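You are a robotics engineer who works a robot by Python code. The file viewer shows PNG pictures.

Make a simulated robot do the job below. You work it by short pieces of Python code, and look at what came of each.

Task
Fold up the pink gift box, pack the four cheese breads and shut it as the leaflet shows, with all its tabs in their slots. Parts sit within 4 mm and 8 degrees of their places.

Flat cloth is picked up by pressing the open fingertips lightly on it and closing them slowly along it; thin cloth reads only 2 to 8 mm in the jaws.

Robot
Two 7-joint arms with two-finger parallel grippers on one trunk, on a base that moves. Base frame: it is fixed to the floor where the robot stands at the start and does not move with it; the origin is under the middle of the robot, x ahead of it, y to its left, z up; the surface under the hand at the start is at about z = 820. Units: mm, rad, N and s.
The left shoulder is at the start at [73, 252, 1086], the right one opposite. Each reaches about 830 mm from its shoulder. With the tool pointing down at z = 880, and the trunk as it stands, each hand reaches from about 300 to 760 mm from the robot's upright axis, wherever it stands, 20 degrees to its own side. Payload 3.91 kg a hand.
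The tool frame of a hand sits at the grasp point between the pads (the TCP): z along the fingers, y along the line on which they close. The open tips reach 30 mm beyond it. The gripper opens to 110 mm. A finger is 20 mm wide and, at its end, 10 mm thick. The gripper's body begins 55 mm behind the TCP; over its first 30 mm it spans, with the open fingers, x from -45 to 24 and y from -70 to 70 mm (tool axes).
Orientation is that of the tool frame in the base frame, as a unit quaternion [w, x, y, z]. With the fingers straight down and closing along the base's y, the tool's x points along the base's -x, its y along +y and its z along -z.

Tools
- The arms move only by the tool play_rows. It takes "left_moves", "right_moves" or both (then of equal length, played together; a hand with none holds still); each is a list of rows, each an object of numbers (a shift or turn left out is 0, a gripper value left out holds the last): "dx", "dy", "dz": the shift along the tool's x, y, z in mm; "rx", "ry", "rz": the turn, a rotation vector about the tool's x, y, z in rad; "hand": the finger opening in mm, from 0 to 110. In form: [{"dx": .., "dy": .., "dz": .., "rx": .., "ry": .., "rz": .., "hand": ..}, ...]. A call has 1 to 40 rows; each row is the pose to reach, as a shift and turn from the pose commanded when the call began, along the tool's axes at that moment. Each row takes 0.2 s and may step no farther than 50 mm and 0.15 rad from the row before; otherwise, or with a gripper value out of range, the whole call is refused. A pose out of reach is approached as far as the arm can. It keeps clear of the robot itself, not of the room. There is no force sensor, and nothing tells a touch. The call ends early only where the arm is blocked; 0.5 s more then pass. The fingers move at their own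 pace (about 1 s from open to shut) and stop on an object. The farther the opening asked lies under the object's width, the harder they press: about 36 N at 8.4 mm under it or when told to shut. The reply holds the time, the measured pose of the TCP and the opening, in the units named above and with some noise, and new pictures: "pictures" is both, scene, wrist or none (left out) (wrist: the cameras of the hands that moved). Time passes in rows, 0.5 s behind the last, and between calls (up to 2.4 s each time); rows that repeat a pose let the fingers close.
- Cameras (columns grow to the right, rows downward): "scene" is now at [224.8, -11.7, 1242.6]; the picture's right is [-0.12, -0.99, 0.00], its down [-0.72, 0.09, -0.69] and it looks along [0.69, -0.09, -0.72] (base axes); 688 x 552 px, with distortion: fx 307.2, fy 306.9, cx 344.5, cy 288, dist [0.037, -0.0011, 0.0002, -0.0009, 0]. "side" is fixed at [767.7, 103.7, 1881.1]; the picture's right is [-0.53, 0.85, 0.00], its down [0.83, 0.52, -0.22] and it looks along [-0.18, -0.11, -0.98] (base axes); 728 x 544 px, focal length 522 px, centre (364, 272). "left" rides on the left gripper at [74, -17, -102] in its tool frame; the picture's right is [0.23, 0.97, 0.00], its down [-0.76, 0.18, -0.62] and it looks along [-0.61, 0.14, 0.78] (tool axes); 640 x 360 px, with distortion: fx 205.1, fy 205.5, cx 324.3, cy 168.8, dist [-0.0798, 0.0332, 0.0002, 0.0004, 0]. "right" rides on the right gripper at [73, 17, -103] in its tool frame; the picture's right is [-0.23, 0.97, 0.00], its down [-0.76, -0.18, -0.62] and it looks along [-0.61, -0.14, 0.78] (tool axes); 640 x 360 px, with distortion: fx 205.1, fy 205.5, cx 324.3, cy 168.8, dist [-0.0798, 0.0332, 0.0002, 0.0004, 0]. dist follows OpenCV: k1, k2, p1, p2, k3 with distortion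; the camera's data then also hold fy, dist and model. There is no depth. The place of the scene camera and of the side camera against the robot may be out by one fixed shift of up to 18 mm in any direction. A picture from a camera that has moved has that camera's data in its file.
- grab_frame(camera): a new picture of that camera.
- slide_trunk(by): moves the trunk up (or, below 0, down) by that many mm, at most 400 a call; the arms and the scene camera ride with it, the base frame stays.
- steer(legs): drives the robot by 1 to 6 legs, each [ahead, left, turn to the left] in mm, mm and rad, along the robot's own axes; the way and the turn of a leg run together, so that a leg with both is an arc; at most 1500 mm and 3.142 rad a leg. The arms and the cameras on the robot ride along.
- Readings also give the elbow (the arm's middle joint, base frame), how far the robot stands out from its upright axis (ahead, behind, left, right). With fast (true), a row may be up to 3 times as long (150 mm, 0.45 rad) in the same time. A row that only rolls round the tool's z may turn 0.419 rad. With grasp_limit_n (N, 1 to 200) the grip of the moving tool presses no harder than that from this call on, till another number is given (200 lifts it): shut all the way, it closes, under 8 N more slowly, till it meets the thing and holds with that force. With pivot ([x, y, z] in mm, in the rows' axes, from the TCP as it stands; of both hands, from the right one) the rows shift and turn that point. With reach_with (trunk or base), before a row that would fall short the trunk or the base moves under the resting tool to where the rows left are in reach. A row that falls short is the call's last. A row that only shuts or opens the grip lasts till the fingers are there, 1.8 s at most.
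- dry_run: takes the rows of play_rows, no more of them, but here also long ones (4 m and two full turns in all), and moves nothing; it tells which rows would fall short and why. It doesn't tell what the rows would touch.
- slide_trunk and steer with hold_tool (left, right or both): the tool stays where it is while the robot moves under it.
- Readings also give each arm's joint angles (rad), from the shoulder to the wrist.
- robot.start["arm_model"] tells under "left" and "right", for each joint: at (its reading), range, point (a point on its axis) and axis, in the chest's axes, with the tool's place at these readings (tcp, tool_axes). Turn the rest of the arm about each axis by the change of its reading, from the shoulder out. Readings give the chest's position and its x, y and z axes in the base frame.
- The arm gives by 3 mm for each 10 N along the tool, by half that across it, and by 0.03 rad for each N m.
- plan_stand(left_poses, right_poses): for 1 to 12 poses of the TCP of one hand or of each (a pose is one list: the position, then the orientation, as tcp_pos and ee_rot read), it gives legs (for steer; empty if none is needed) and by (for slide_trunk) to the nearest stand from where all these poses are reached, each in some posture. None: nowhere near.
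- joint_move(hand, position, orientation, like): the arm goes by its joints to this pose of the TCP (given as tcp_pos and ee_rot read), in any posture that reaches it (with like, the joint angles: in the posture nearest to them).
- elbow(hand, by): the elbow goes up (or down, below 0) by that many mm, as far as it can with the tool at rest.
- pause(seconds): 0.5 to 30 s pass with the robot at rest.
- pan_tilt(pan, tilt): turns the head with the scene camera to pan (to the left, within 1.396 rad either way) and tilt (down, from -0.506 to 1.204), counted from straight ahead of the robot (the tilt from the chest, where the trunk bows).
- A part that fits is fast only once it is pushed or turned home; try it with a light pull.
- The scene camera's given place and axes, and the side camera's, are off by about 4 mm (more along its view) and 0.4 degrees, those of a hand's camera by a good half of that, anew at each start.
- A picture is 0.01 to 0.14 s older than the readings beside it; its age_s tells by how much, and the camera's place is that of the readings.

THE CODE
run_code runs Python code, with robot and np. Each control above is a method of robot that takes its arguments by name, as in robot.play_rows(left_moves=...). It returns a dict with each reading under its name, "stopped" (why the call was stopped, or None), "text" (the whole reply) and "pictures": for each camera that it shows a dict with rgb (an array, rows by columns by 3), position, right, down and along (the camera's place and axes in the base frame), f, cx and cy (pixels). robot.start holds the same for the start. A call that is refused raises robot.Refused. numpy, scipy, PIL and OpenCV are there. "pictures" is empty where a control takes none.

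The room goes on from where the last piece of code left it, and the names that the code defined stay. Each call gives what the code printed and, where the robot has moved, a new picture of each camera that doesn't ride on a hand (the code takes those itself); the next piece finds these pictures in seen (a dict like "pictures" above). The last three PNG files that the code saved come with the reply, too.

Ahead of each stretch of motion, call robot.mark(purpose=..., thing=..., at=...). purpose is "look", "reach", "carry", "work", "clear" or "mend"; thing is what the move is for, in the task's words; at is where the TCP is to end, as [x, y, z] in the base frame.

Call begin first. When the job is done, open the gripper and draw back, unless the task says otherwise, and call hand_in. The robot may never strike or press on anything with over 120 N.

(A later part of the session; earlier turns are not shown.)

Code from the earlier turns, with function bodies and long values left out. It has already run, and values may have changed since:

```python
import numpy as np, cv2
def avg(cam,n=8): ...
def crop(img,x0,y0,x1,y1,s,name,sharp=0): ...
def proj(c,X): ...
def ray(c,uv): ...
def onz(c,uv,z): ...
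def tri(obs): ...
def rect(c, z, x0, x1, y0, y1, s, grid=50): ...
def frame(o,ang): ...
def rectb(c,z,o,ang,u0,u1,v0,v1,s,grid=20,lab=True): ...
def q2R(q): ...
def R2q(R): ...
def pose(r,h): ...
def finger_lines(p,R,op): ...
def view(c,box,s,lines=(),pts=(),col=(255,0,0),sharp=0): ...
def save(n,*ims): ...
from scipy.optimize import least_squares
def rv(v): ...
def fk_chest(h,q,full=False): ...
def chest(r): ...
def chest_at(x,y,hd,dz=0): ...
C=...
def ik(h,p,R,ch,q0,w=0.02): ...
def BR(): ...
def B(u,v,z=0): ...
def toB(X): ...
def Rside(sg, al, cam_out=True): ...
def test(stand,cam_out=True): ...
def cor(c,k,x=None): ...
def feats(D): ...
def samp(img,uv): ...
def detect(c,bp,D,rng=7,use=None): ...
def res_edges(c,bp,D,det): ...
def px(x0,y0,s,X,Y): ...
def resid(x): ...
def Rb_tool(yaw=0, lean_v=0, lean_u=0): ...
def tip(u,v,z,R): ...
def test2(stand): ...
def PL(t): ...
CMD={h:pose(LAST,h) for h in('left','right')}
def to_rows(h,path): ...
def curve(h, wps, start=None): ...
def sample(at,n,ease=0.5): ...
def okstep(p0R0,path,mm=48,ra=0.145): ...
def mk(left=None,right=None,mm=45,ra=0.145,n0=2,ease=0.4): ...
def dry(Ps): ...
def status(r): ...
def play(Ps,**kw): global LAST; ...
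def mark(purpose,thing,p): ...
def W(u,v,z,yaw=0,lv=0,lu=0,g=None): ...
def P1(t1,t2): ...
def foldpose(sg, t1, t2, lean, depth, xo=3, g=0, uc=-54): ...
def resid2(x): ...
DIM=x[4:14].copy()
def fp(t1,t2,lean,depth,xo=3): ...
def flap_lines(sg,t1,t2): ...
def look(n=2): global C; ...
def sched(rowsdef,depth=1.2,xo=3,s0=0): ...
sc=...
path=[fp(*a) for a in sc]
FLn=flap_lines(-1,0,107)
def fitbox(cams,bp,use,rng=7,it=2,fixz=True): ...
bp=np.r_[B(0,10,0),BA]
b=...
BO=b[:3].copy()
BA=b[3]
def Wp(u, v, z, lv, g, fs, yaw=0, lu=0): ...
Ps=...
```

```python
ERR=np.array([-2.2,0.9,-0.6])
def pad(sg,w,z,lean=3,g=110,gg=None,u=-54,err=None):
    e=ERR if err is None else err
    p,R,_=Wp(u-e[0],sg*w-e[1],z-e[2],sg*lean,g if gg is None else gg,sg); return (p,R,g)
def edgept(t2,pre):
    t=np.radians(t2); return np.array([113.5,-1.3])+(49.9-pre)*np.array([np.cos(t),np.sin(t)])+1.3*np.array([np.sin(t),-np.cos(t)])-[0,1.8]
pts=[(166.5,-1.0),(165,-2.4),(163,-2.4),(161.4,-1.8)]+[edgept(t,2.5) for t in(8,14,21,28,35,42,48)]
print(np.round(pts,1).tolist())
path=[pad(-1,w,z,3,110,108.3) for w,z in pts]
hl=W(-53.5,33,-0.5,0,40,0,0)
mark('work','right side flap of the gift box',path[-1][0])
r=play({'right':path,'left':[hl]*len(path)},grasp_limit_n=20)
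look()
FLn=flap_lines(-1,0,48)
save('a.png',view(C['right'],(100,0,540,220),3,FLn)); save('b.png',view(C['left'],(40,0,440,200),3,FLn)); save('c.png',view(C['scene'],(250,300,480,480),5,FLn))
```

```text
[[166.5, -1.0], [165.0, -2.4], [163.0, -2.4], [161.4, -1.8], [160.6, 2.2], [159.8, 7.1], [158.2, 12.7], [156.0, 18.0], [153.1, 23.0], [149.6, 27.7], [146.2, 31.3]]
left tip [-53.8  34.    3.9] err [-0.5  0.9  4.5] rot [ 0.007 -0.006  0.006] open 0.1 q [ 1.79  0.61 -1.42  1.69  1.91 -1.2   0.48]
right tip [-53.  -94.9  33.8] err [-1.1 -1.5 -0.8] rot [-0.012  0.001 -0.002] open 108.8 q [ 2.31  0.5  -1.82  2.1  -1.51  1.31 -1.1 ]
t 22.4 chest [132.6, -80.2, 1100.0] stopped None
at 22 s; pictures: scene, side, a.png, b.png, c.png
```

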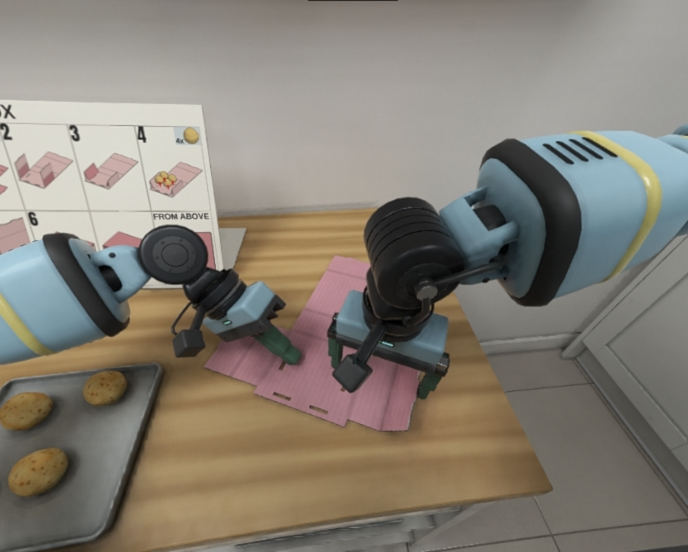

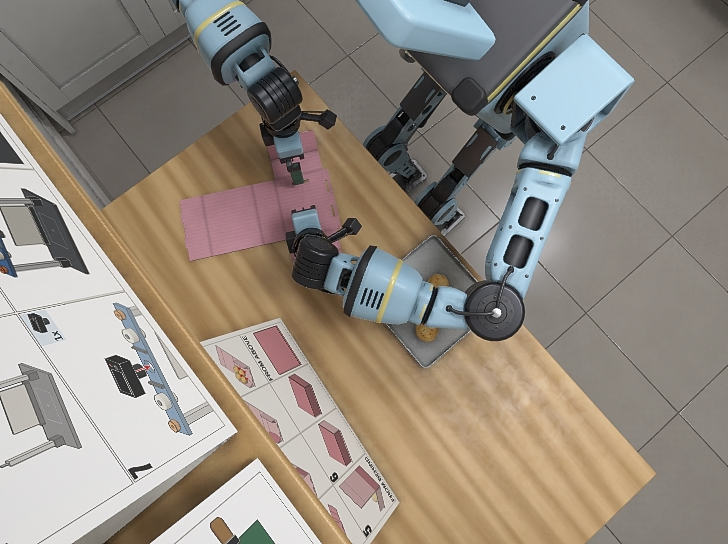

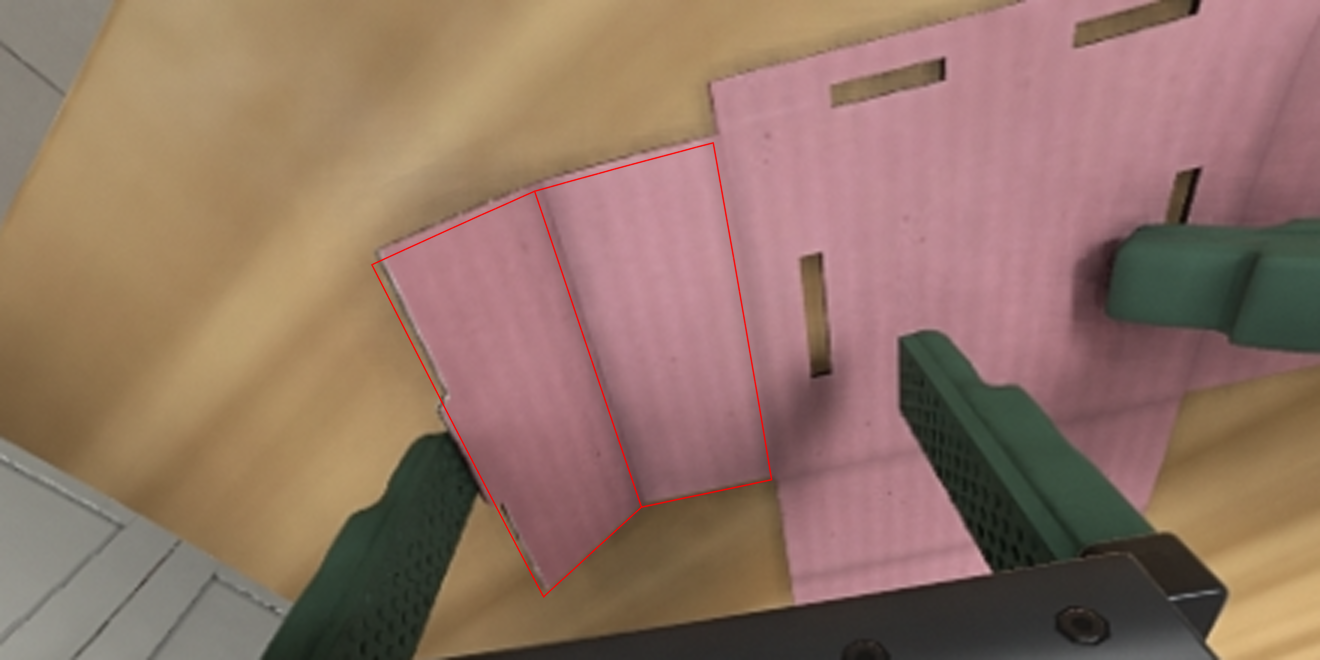

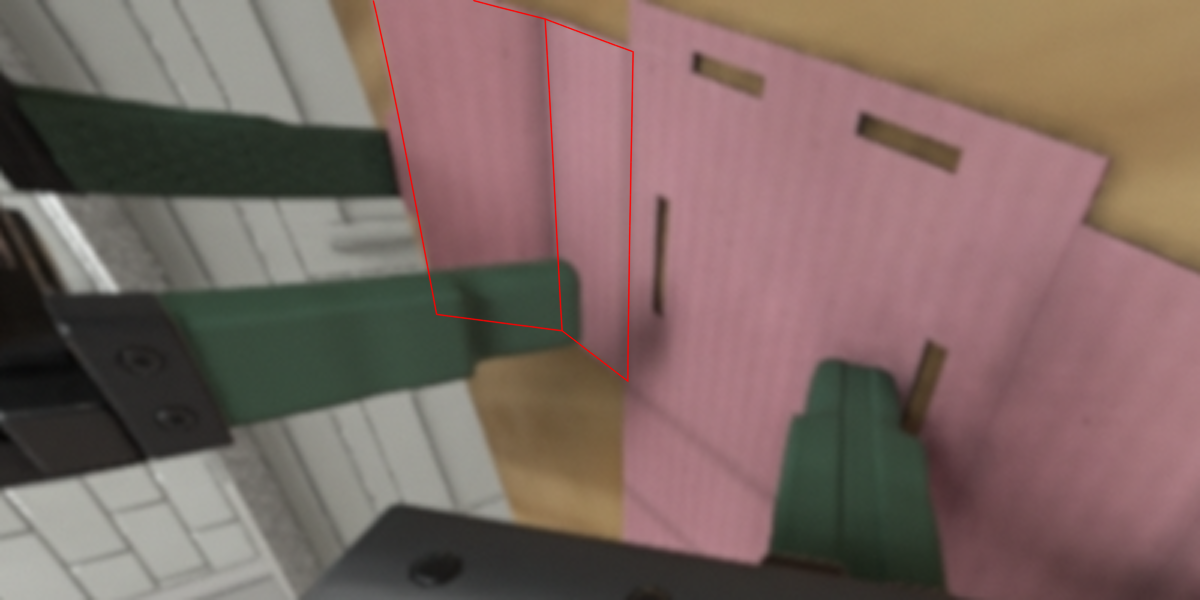

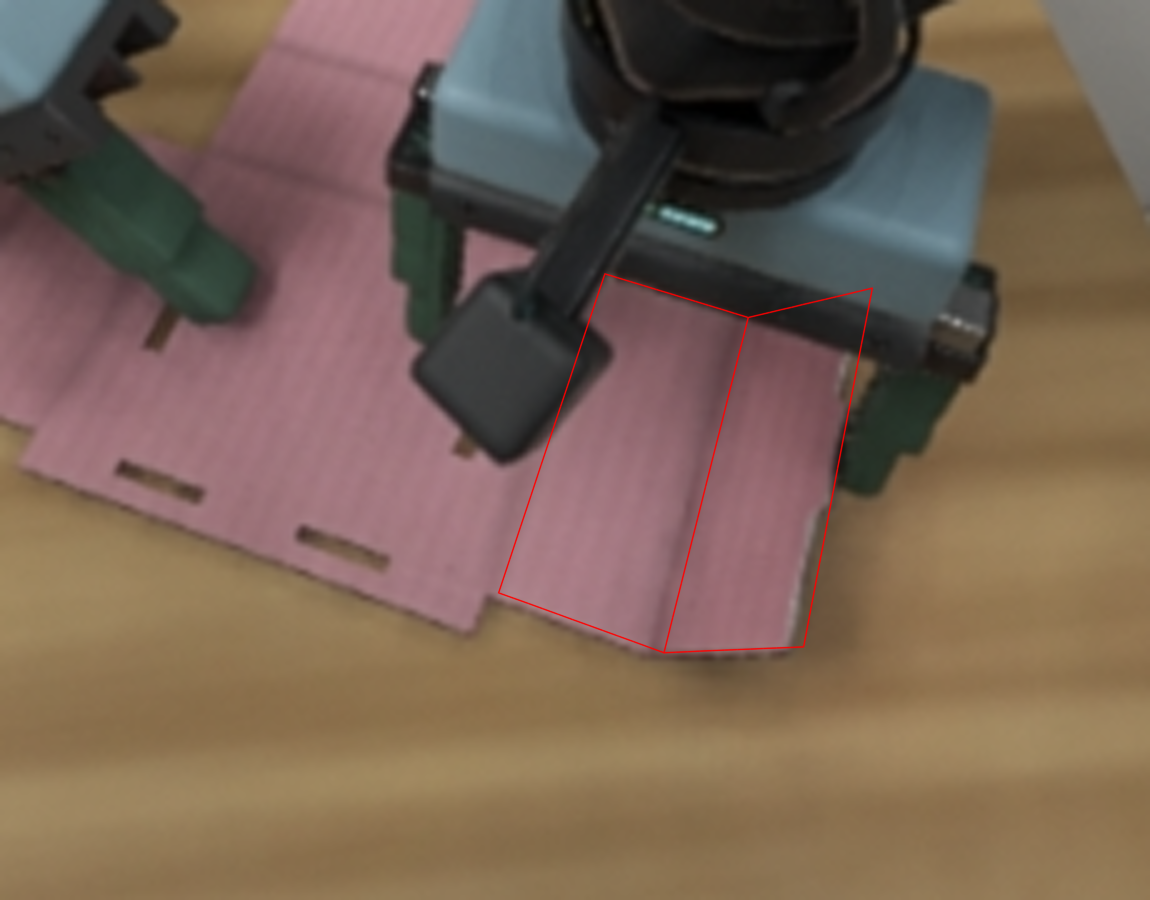

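```python
pts=[(142,34.3),(137,37),(131.5,39),(127,40)]
gs=[104,96,88,80]
path=[pad(-1,w,z,3,g,g) for (w,z),g in zip(pts,gs)]
path=[pad(-1,w,z,3,110,108.8) for (w,z) in pts]
mark('work','right side flap of the gift box',path[-1][0])
r=play({'right':path})
def padpos(r,h,fs):
    p,R=pose(r,h); return toB(p+R@np.array([0,fs*r[h+'_opening']/2,30]))
print(padpos(r,'right',-1))
look()
FLn=flap_lines(-1,0,74)
save('a.png',view(C['right'],(100,0,540,220),3,FLn)); save('b.png',view(C['left'],(40,0,440,200),3,FLn)); save('c.png',view(C['scene'],(250,300,480,480),5))
```

```text
left tip [-53.8  34.    3.9] err [-0.5  0.9  4.5] rot [ 0.007 -0.006  0.006] open 0.1 q [ 1.79  0.61 -1.42  1.69  1.91 -1.2   0.49]
right tip [-53.7 -73.6  43.6] err [-1.9  0.2  0.2] rot [-0.007 -0.001 -0.002] open 108.6 q [ 2.31  0.45 -1.8   2.05 -1.48  1.32 -1.11]
t 23.4 chest [132.9, -80.0, 1100.0] stopped None
[ -53.76787301 -127.84180225   41.15169222]
at 23 s; pictures: scene, side, a.png, b.png, c.png
```

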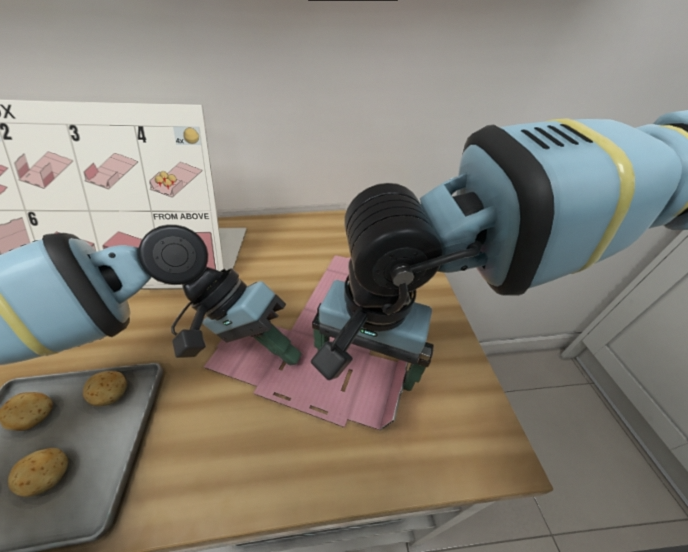

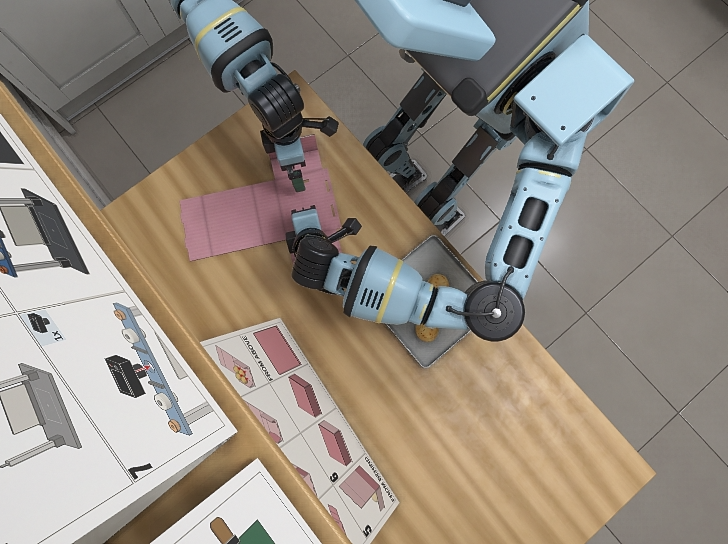

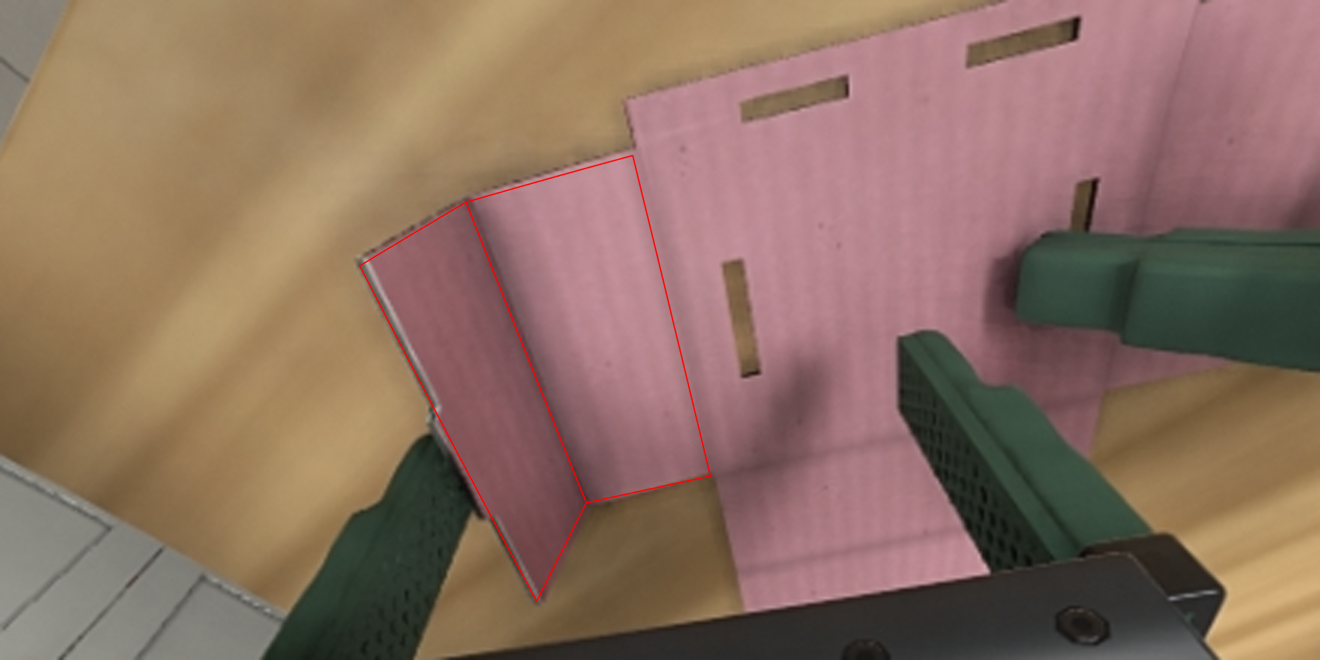

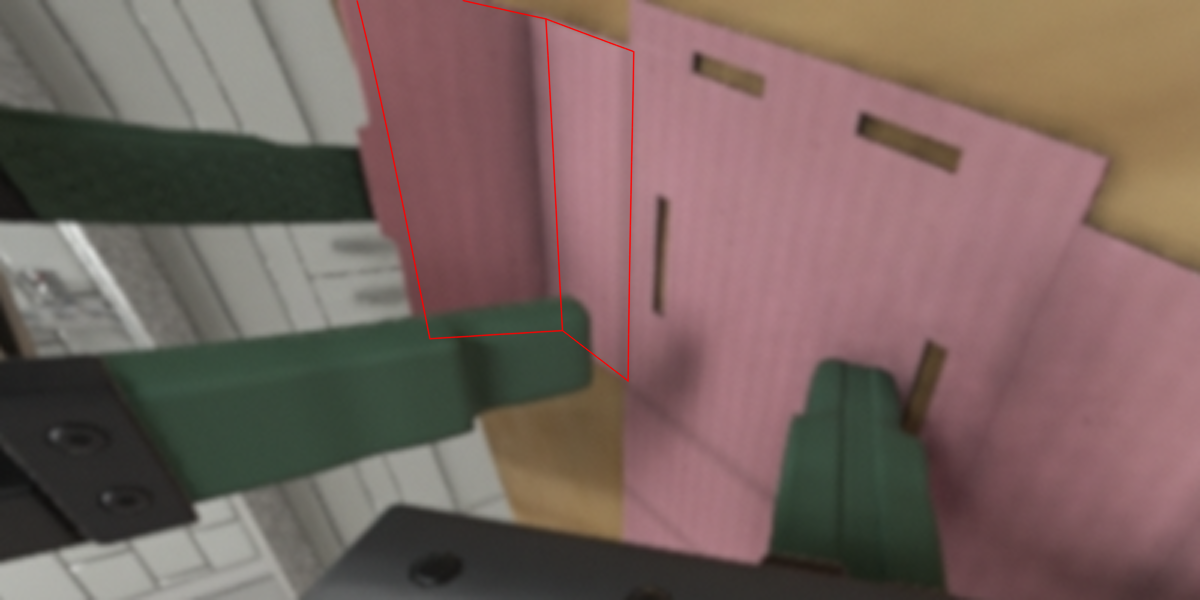

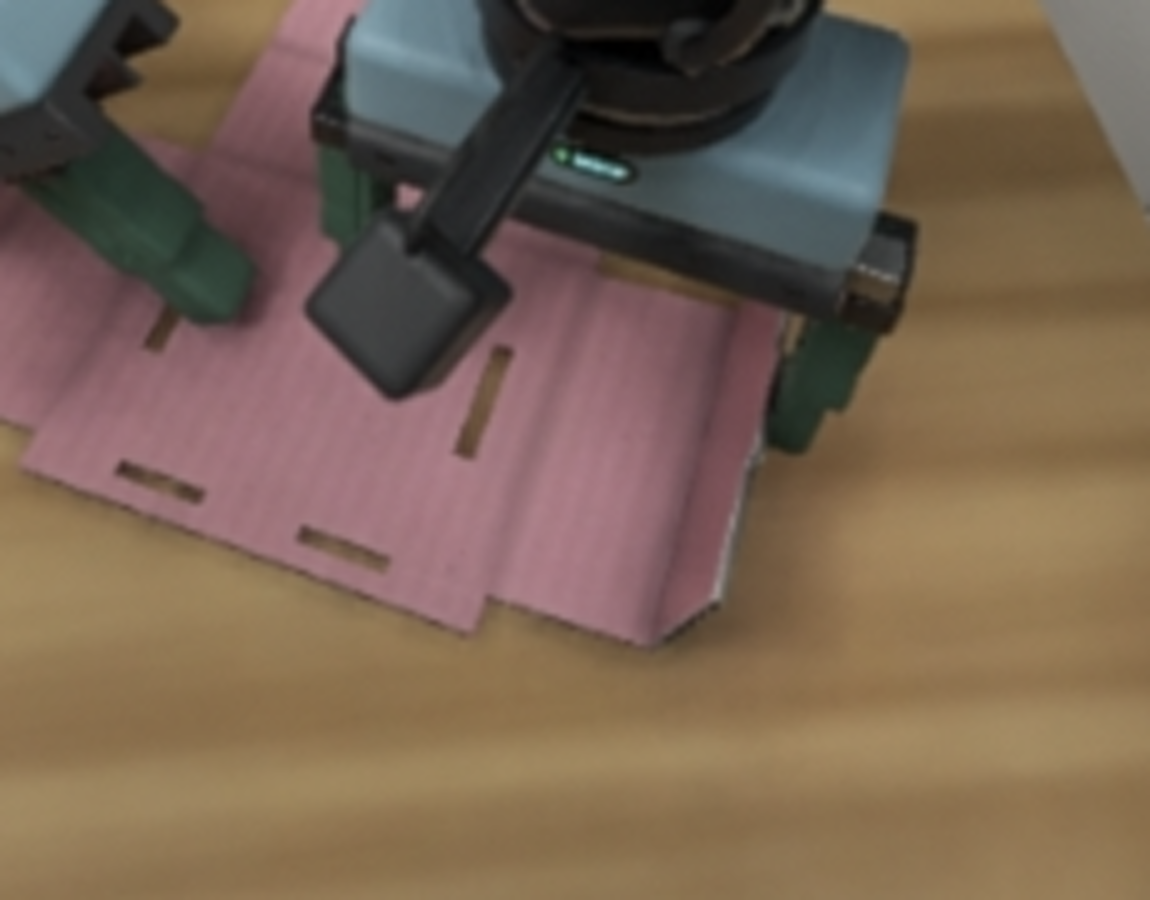

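```python
ZH=0.0; TH=2.6
def Q(t1,t2,s):
    a,b=np.radians(t1),np.radians(t1+t2)
    return np.array([67.8+45.7*np.cos(a)+s*np.cos(b)+TH*np.sin(b),45.7*np.sin(a)+s*np.sin(b)-TH*np.cos(b)])
ERR=np.array([-2.0,0.5,0.0])
st=[(2,82,39.5,98),(3,92,39.5,82),(7,101,40,66),(13,108,40,50),(21,114,40.5,36),(30,118,41,30),(40,121,42,30),(50,123,43,30)]
print([np.round(Q(*s[:3]),1).tolist() for s in st])
path=[pad(-1,*Q(*s[:3]),3,s[3]) for s in st]
dry({'right':path})
mark('work','right side flap of the gift box',path[-1][0])
r=play({'right':path})
print(padpos(r,'right',-1))
look()
FLn=flap_lines(-1,50,123)
save('a.png',view(C['right'],(100,0,540,220),3,FLn)); save('b.png',view(C['left'],(40,0,440,200),3,FLn)); save('c.png',view(C['scene'],(250,300,480,480),5))
```

```text
[[120.2, 40.6], [112.6, 42.0], [103.3, 44.4], [94.0, 45.9], [83.7, 46.9], [74.0, 46.8], [63.9, 45.5], [54.8, 42.8]]
every row is in reach
left tip [-53.7  33.8   3.8] err [-0.4  0.7  4.4] rot [ 0.004 -0.005  0.006] open 0.1 q [ 1.78  0.61 -1.42  1.68  1.91 -1.19  0.48]
right tip [-52.9 -40.8  41.5] err [-1.  -0.4 -2.1] rot [-0.001 -0.003 -0.002] open 45.2 q [ 2.28  0.35 -1.79  1.94 -1.49  1.31 -1.12]
t 26.3 chest [132.0, -80.4, 1103.3] stopped None
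[-52.97865671 -63.3487877   40.3891838 ]
at 27 s; pictures: scene, side, a.png, b.png, c.png
```

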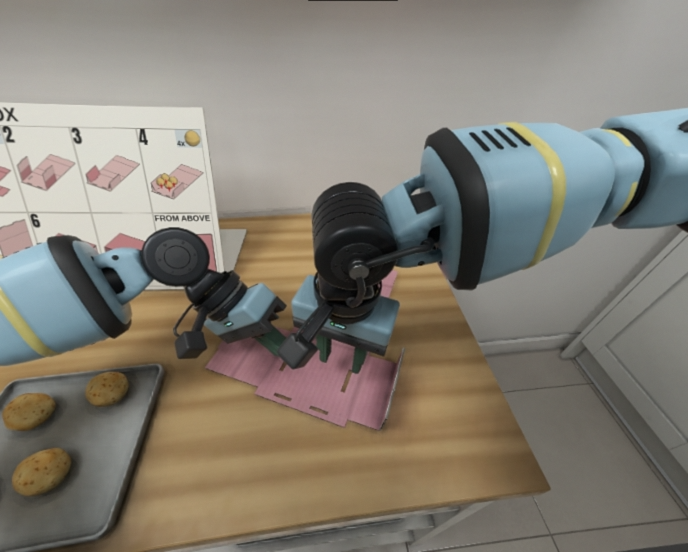

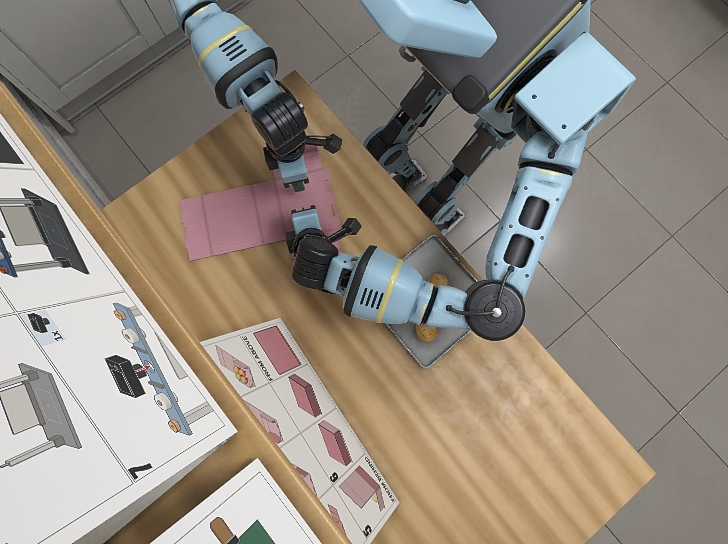

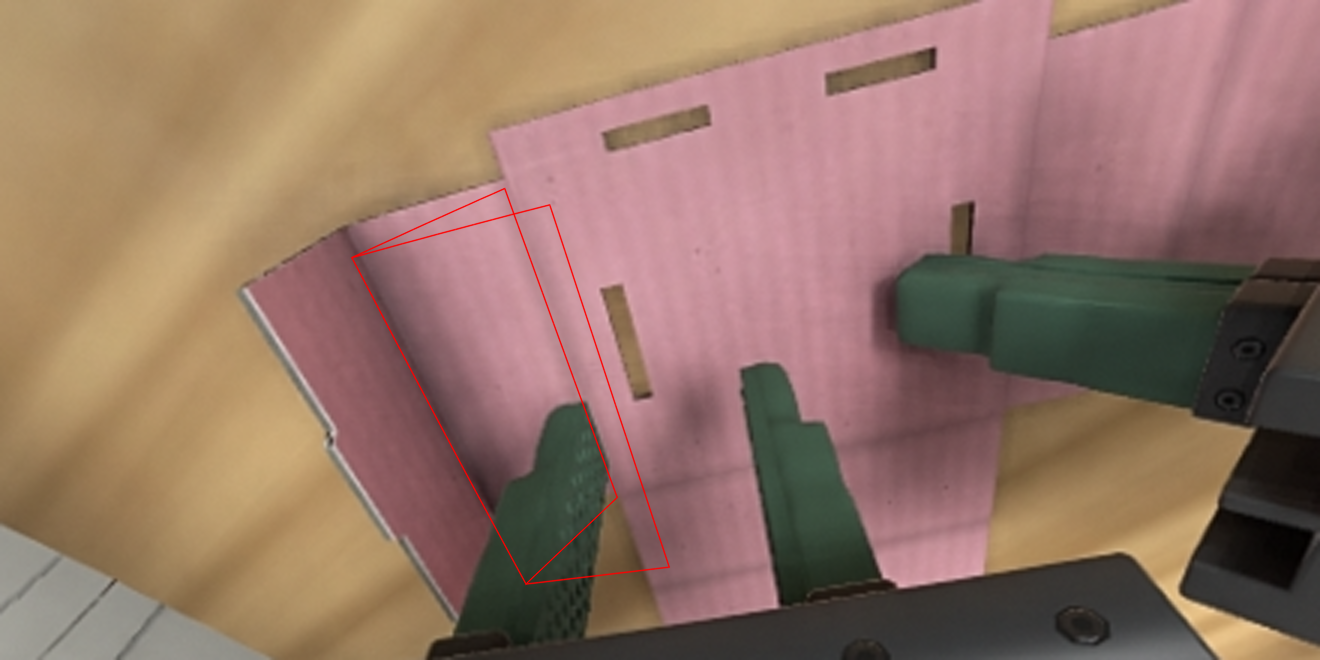

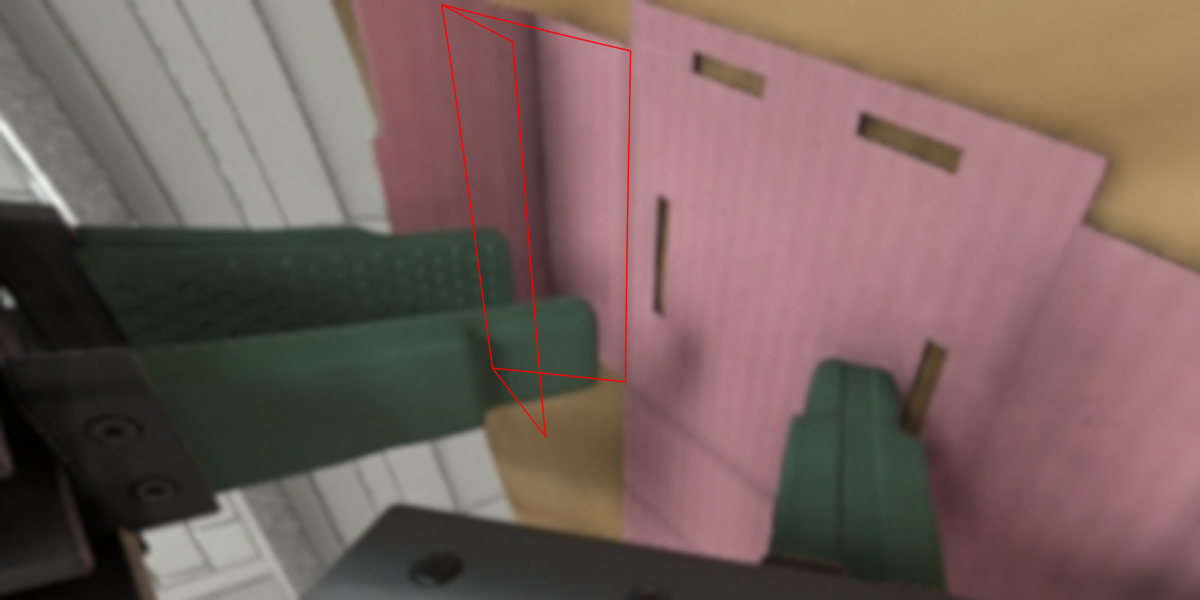

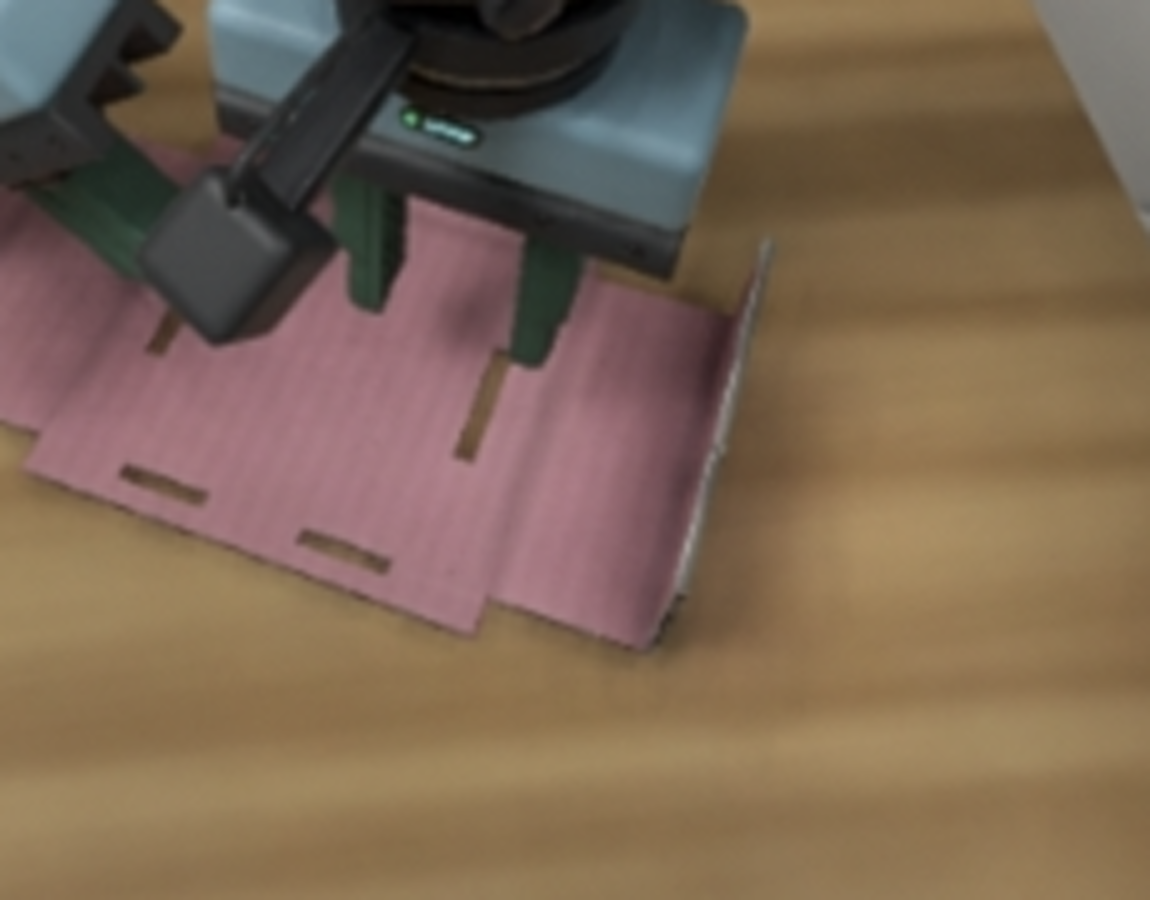

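```python
def onu(c,uv,u):
    d=BR().T@ray(c,uv); o=toB(c['position']); return o+d*(u-o[0])/d[0]
def onv(c,uv,v):
    d=BR().T@ray(c,uv); o=toB(c['position']); return o+d*(v-o[1])/d[1]
b=fitbox(['right','left'],np.r_[BO,BA],lambda p:p[1]>-70); print(toB(b[:3]))
X,e=tri([(C['right'],px(100,0,3,330,441)),(C['left'],px(40,0,3,375,145))]); print('tab front corner',toB(X),e)
for t1,t2 in[(1,84)]:
    FLn=flap_lines(-1,t1,t2)
    save('a.png',view(C['right'],(160,40,340,220),6,FLn)); save('b.png',view(C['left'],(120,0,300,140),6,FLn))
```

```text
{'right': (36, 0.56), 'left': (40, 0.4)} [ 546.  -231.8  823. ] -45.142115269484805
[-9.50572198e-01  3.50067341e-04  0.00000000e+00]
tab front corner [ -69.95719117 -116.59704916   50.33753823] [array([1.3, 2.4]), array([ 0.2, -2.3])]
at 27 s; pictures: a.png, b.png
```

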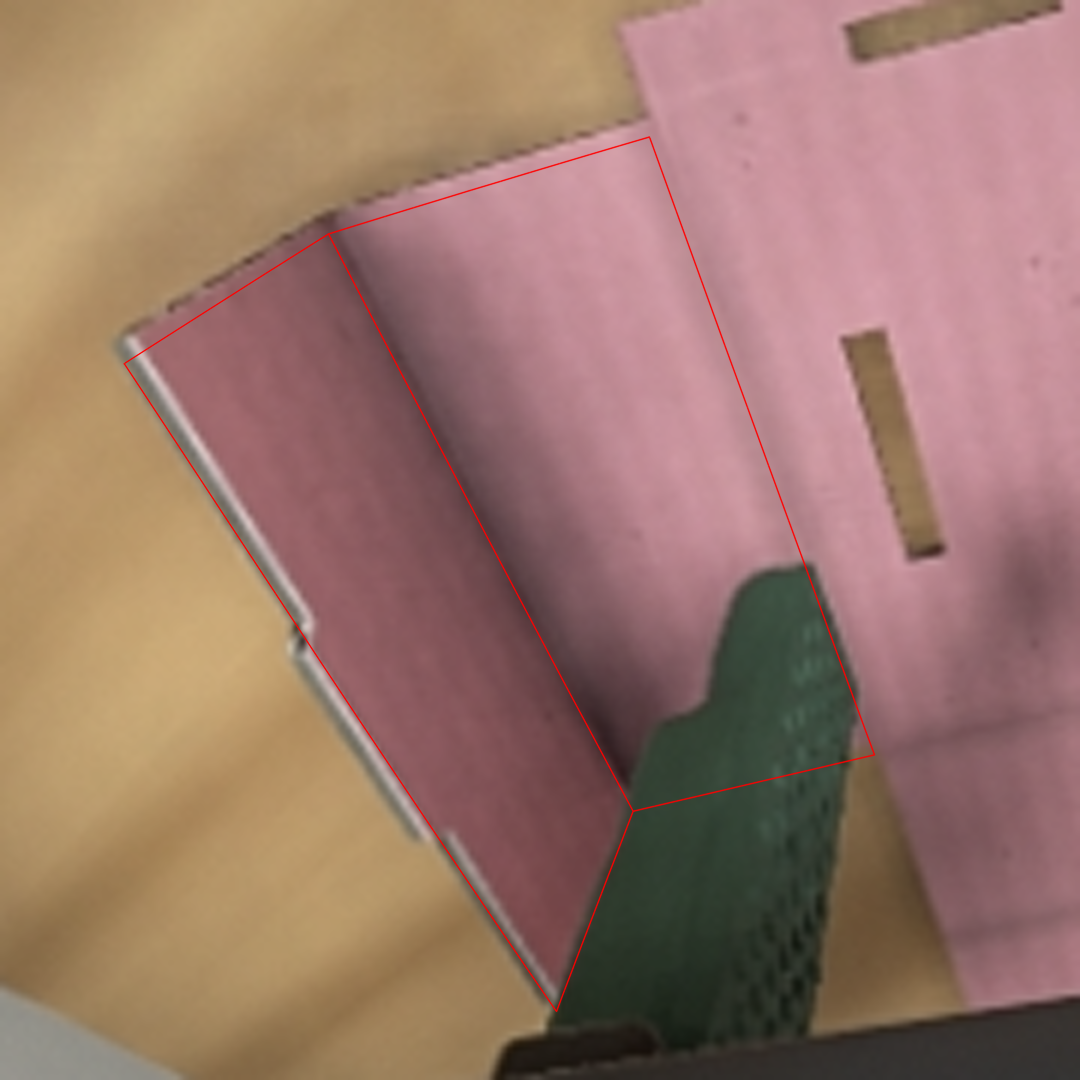

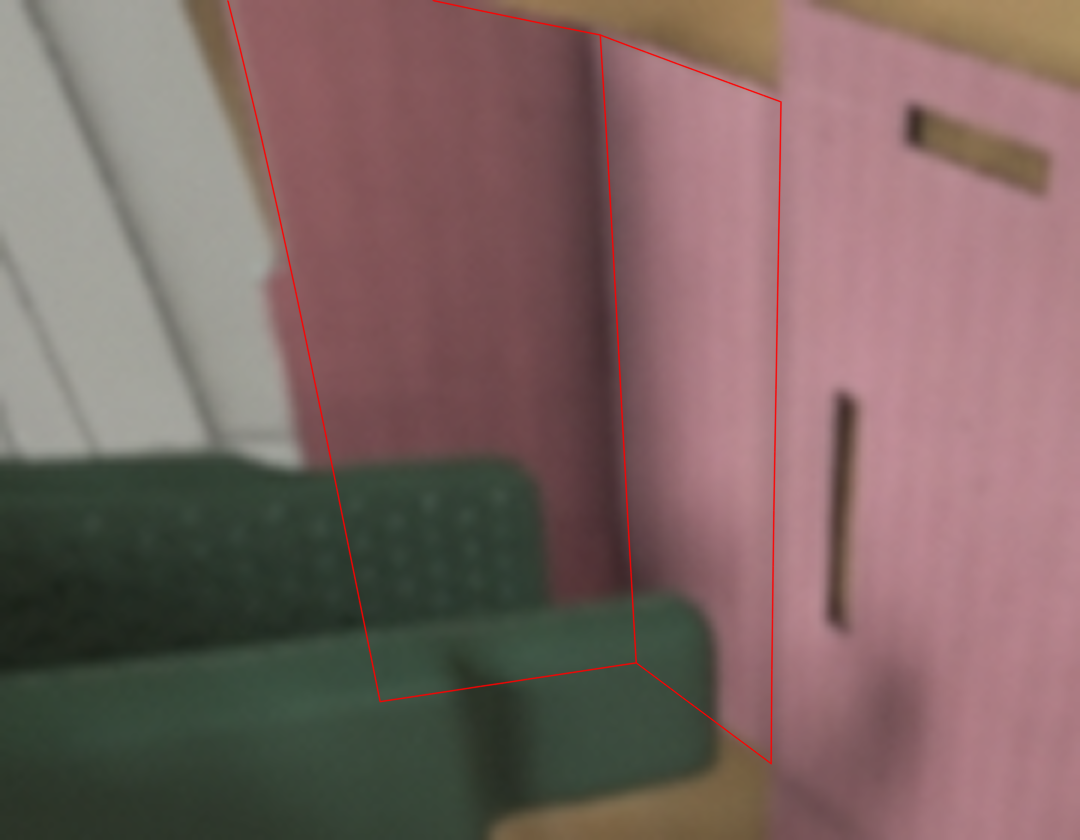

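```python
BO=b[:3].copy(); BA=b[3]
ERR=np.array([-1.5,0.3,-0.5])
Ps=mk(right=[pad(-1,84,62,4,66),pad(-1,116,64,5,66),pad(-1,127,44,5,66),pad(-1,120.5,6,5,66),pad(-1,119,-1.8,5,66)],mm=28)
print(len(Ps['right']),[np.round(toB(p+R@np.array([0,-g/2,30]))[1:],0).tolist() for p,R,g in Ps['right']])
mark('reach','right side wall of the gift box',Ps['right'][-1][0])
r=play(Ps,grasp_limit_n=200); print(padpos(r,'right',-1),padpos(r,'right',1))
look()
save('a.png',view(C['right'],(100,0,540,220),3,flap_lines(-1,1,85)))
```

```text
5 [[-82.0, 61.0], [-109.0, 64.0], [-127.0, 46.0], [-123.0, 19.0], [-119.0, -1.0]]
left tip [-53.1  32.8   4. ] err [-0.3  0.4  4.4] rot [-0.003 -0.002  0.001] open 0.1 q [ 1.79  0.61 -1.42  1.68  1.92 -1.2   0.48]
right tip [-51.5 -85.4   0.6] err [ 0.9  1.  -1. ] rot [ 0.    -0.003  0.003] open 65.6 q [ 2.23  0.49 -1.86  2.1  -1.63  1.24 -1.06]
t 28.3 chest [133.2, -79.5, 1097.9] stopped None
[ -51.43781028 -118.05167206   -2.25819268] [-51.6461545  -52.7042548    3.48912417]
at 28 s; pictures: scene, side, a.png
```

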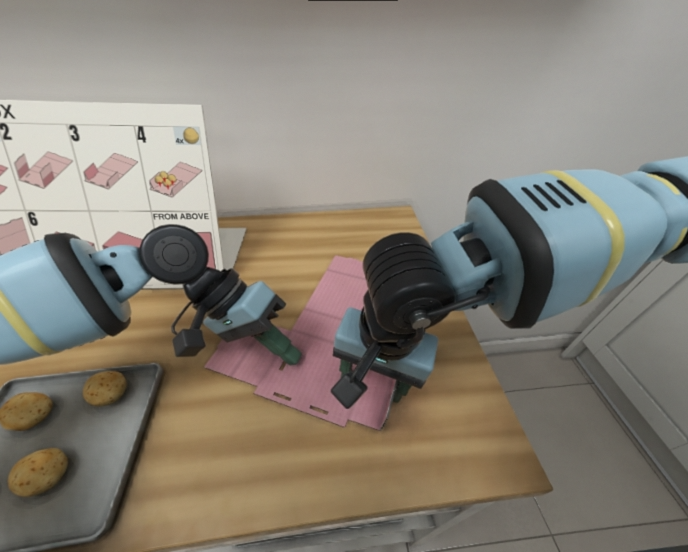

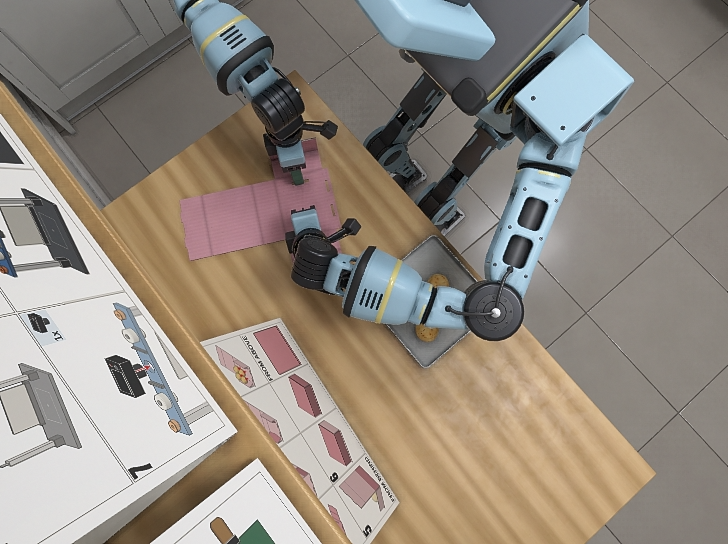

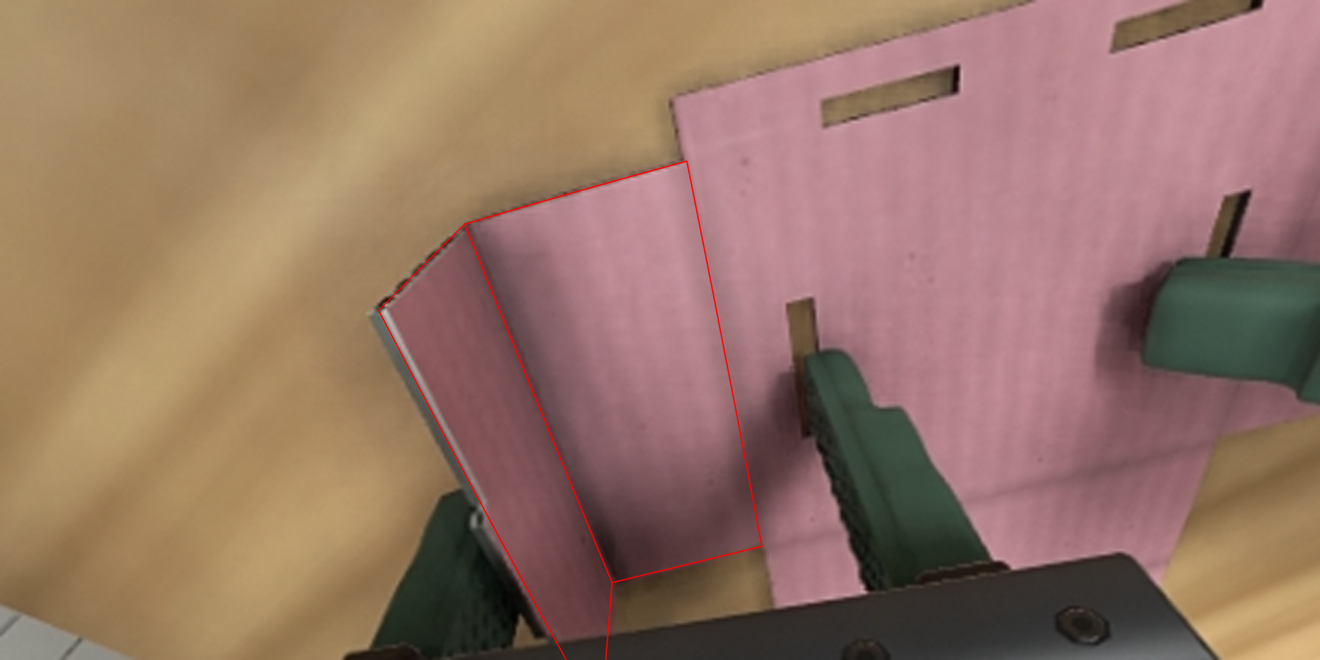

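```python
ERR=np.array([0.3,0.8,-0.7])
def corner(t,R): t=np.radians(t); return np.array([67.8+R*np.cos(t),R*np.sin(t)-3.0])
pts=[(115.5,-1.9),(113.5,-1.6)]+[corner(t,45.6) for t in(6,13,21,30,39,47)]+[(95,32.5),(90,34)]
print(np.round(pts,1).tolist())
path=[pad(-1,w,z,5,66) for w,z in pts]
mark('work','right side wall of the gift box',path[-1][0])
r=play({'right':path}); print(padpos(r,'right',-1))
look()
FLn=flap_lines(-1,62,85)
save('a.png',view(C['right'],(100,0,540,220),3,FLn)); save('b.png',view(C['left'],(40,0,440,200),3,FLn)); save('c.png',view(C['scene'],(250,300,480,480),5))
```

```text
[[115.5, -1.9], [113.5, -1.6], [113.2, 1.8], [112.2, 7.3], [110.4, 13.3], [107.3, 19.8], [103.2, 25.7], [98.9, 30.3], [95.0, 32.5], [90.0, 34.0]]
left tip [-53.   32.8   3.9] err [-0.3  0.4  4.3] rot [-0.004 -0.005  0.002] open 0.1 q [ 1.79  0.61 -1.41  1.68  1.92 -1.2   0.48]
right tip [-53.8 -58.9  37.5] err [ 0.5 -0.7 -0.1] rot [-0.007  0.001  0.003] open 66.0 q [ 2.28  0.42 -1.79  2.03 -1.53  1.3  -1.08]
t 30.6 chest [132.9, -79.6, 1097.9] stopped None
[-53.72603536 -91.78372171  34.86209054]
at 31 s; pictures: scene, side, a.png, b.png, c.png
```

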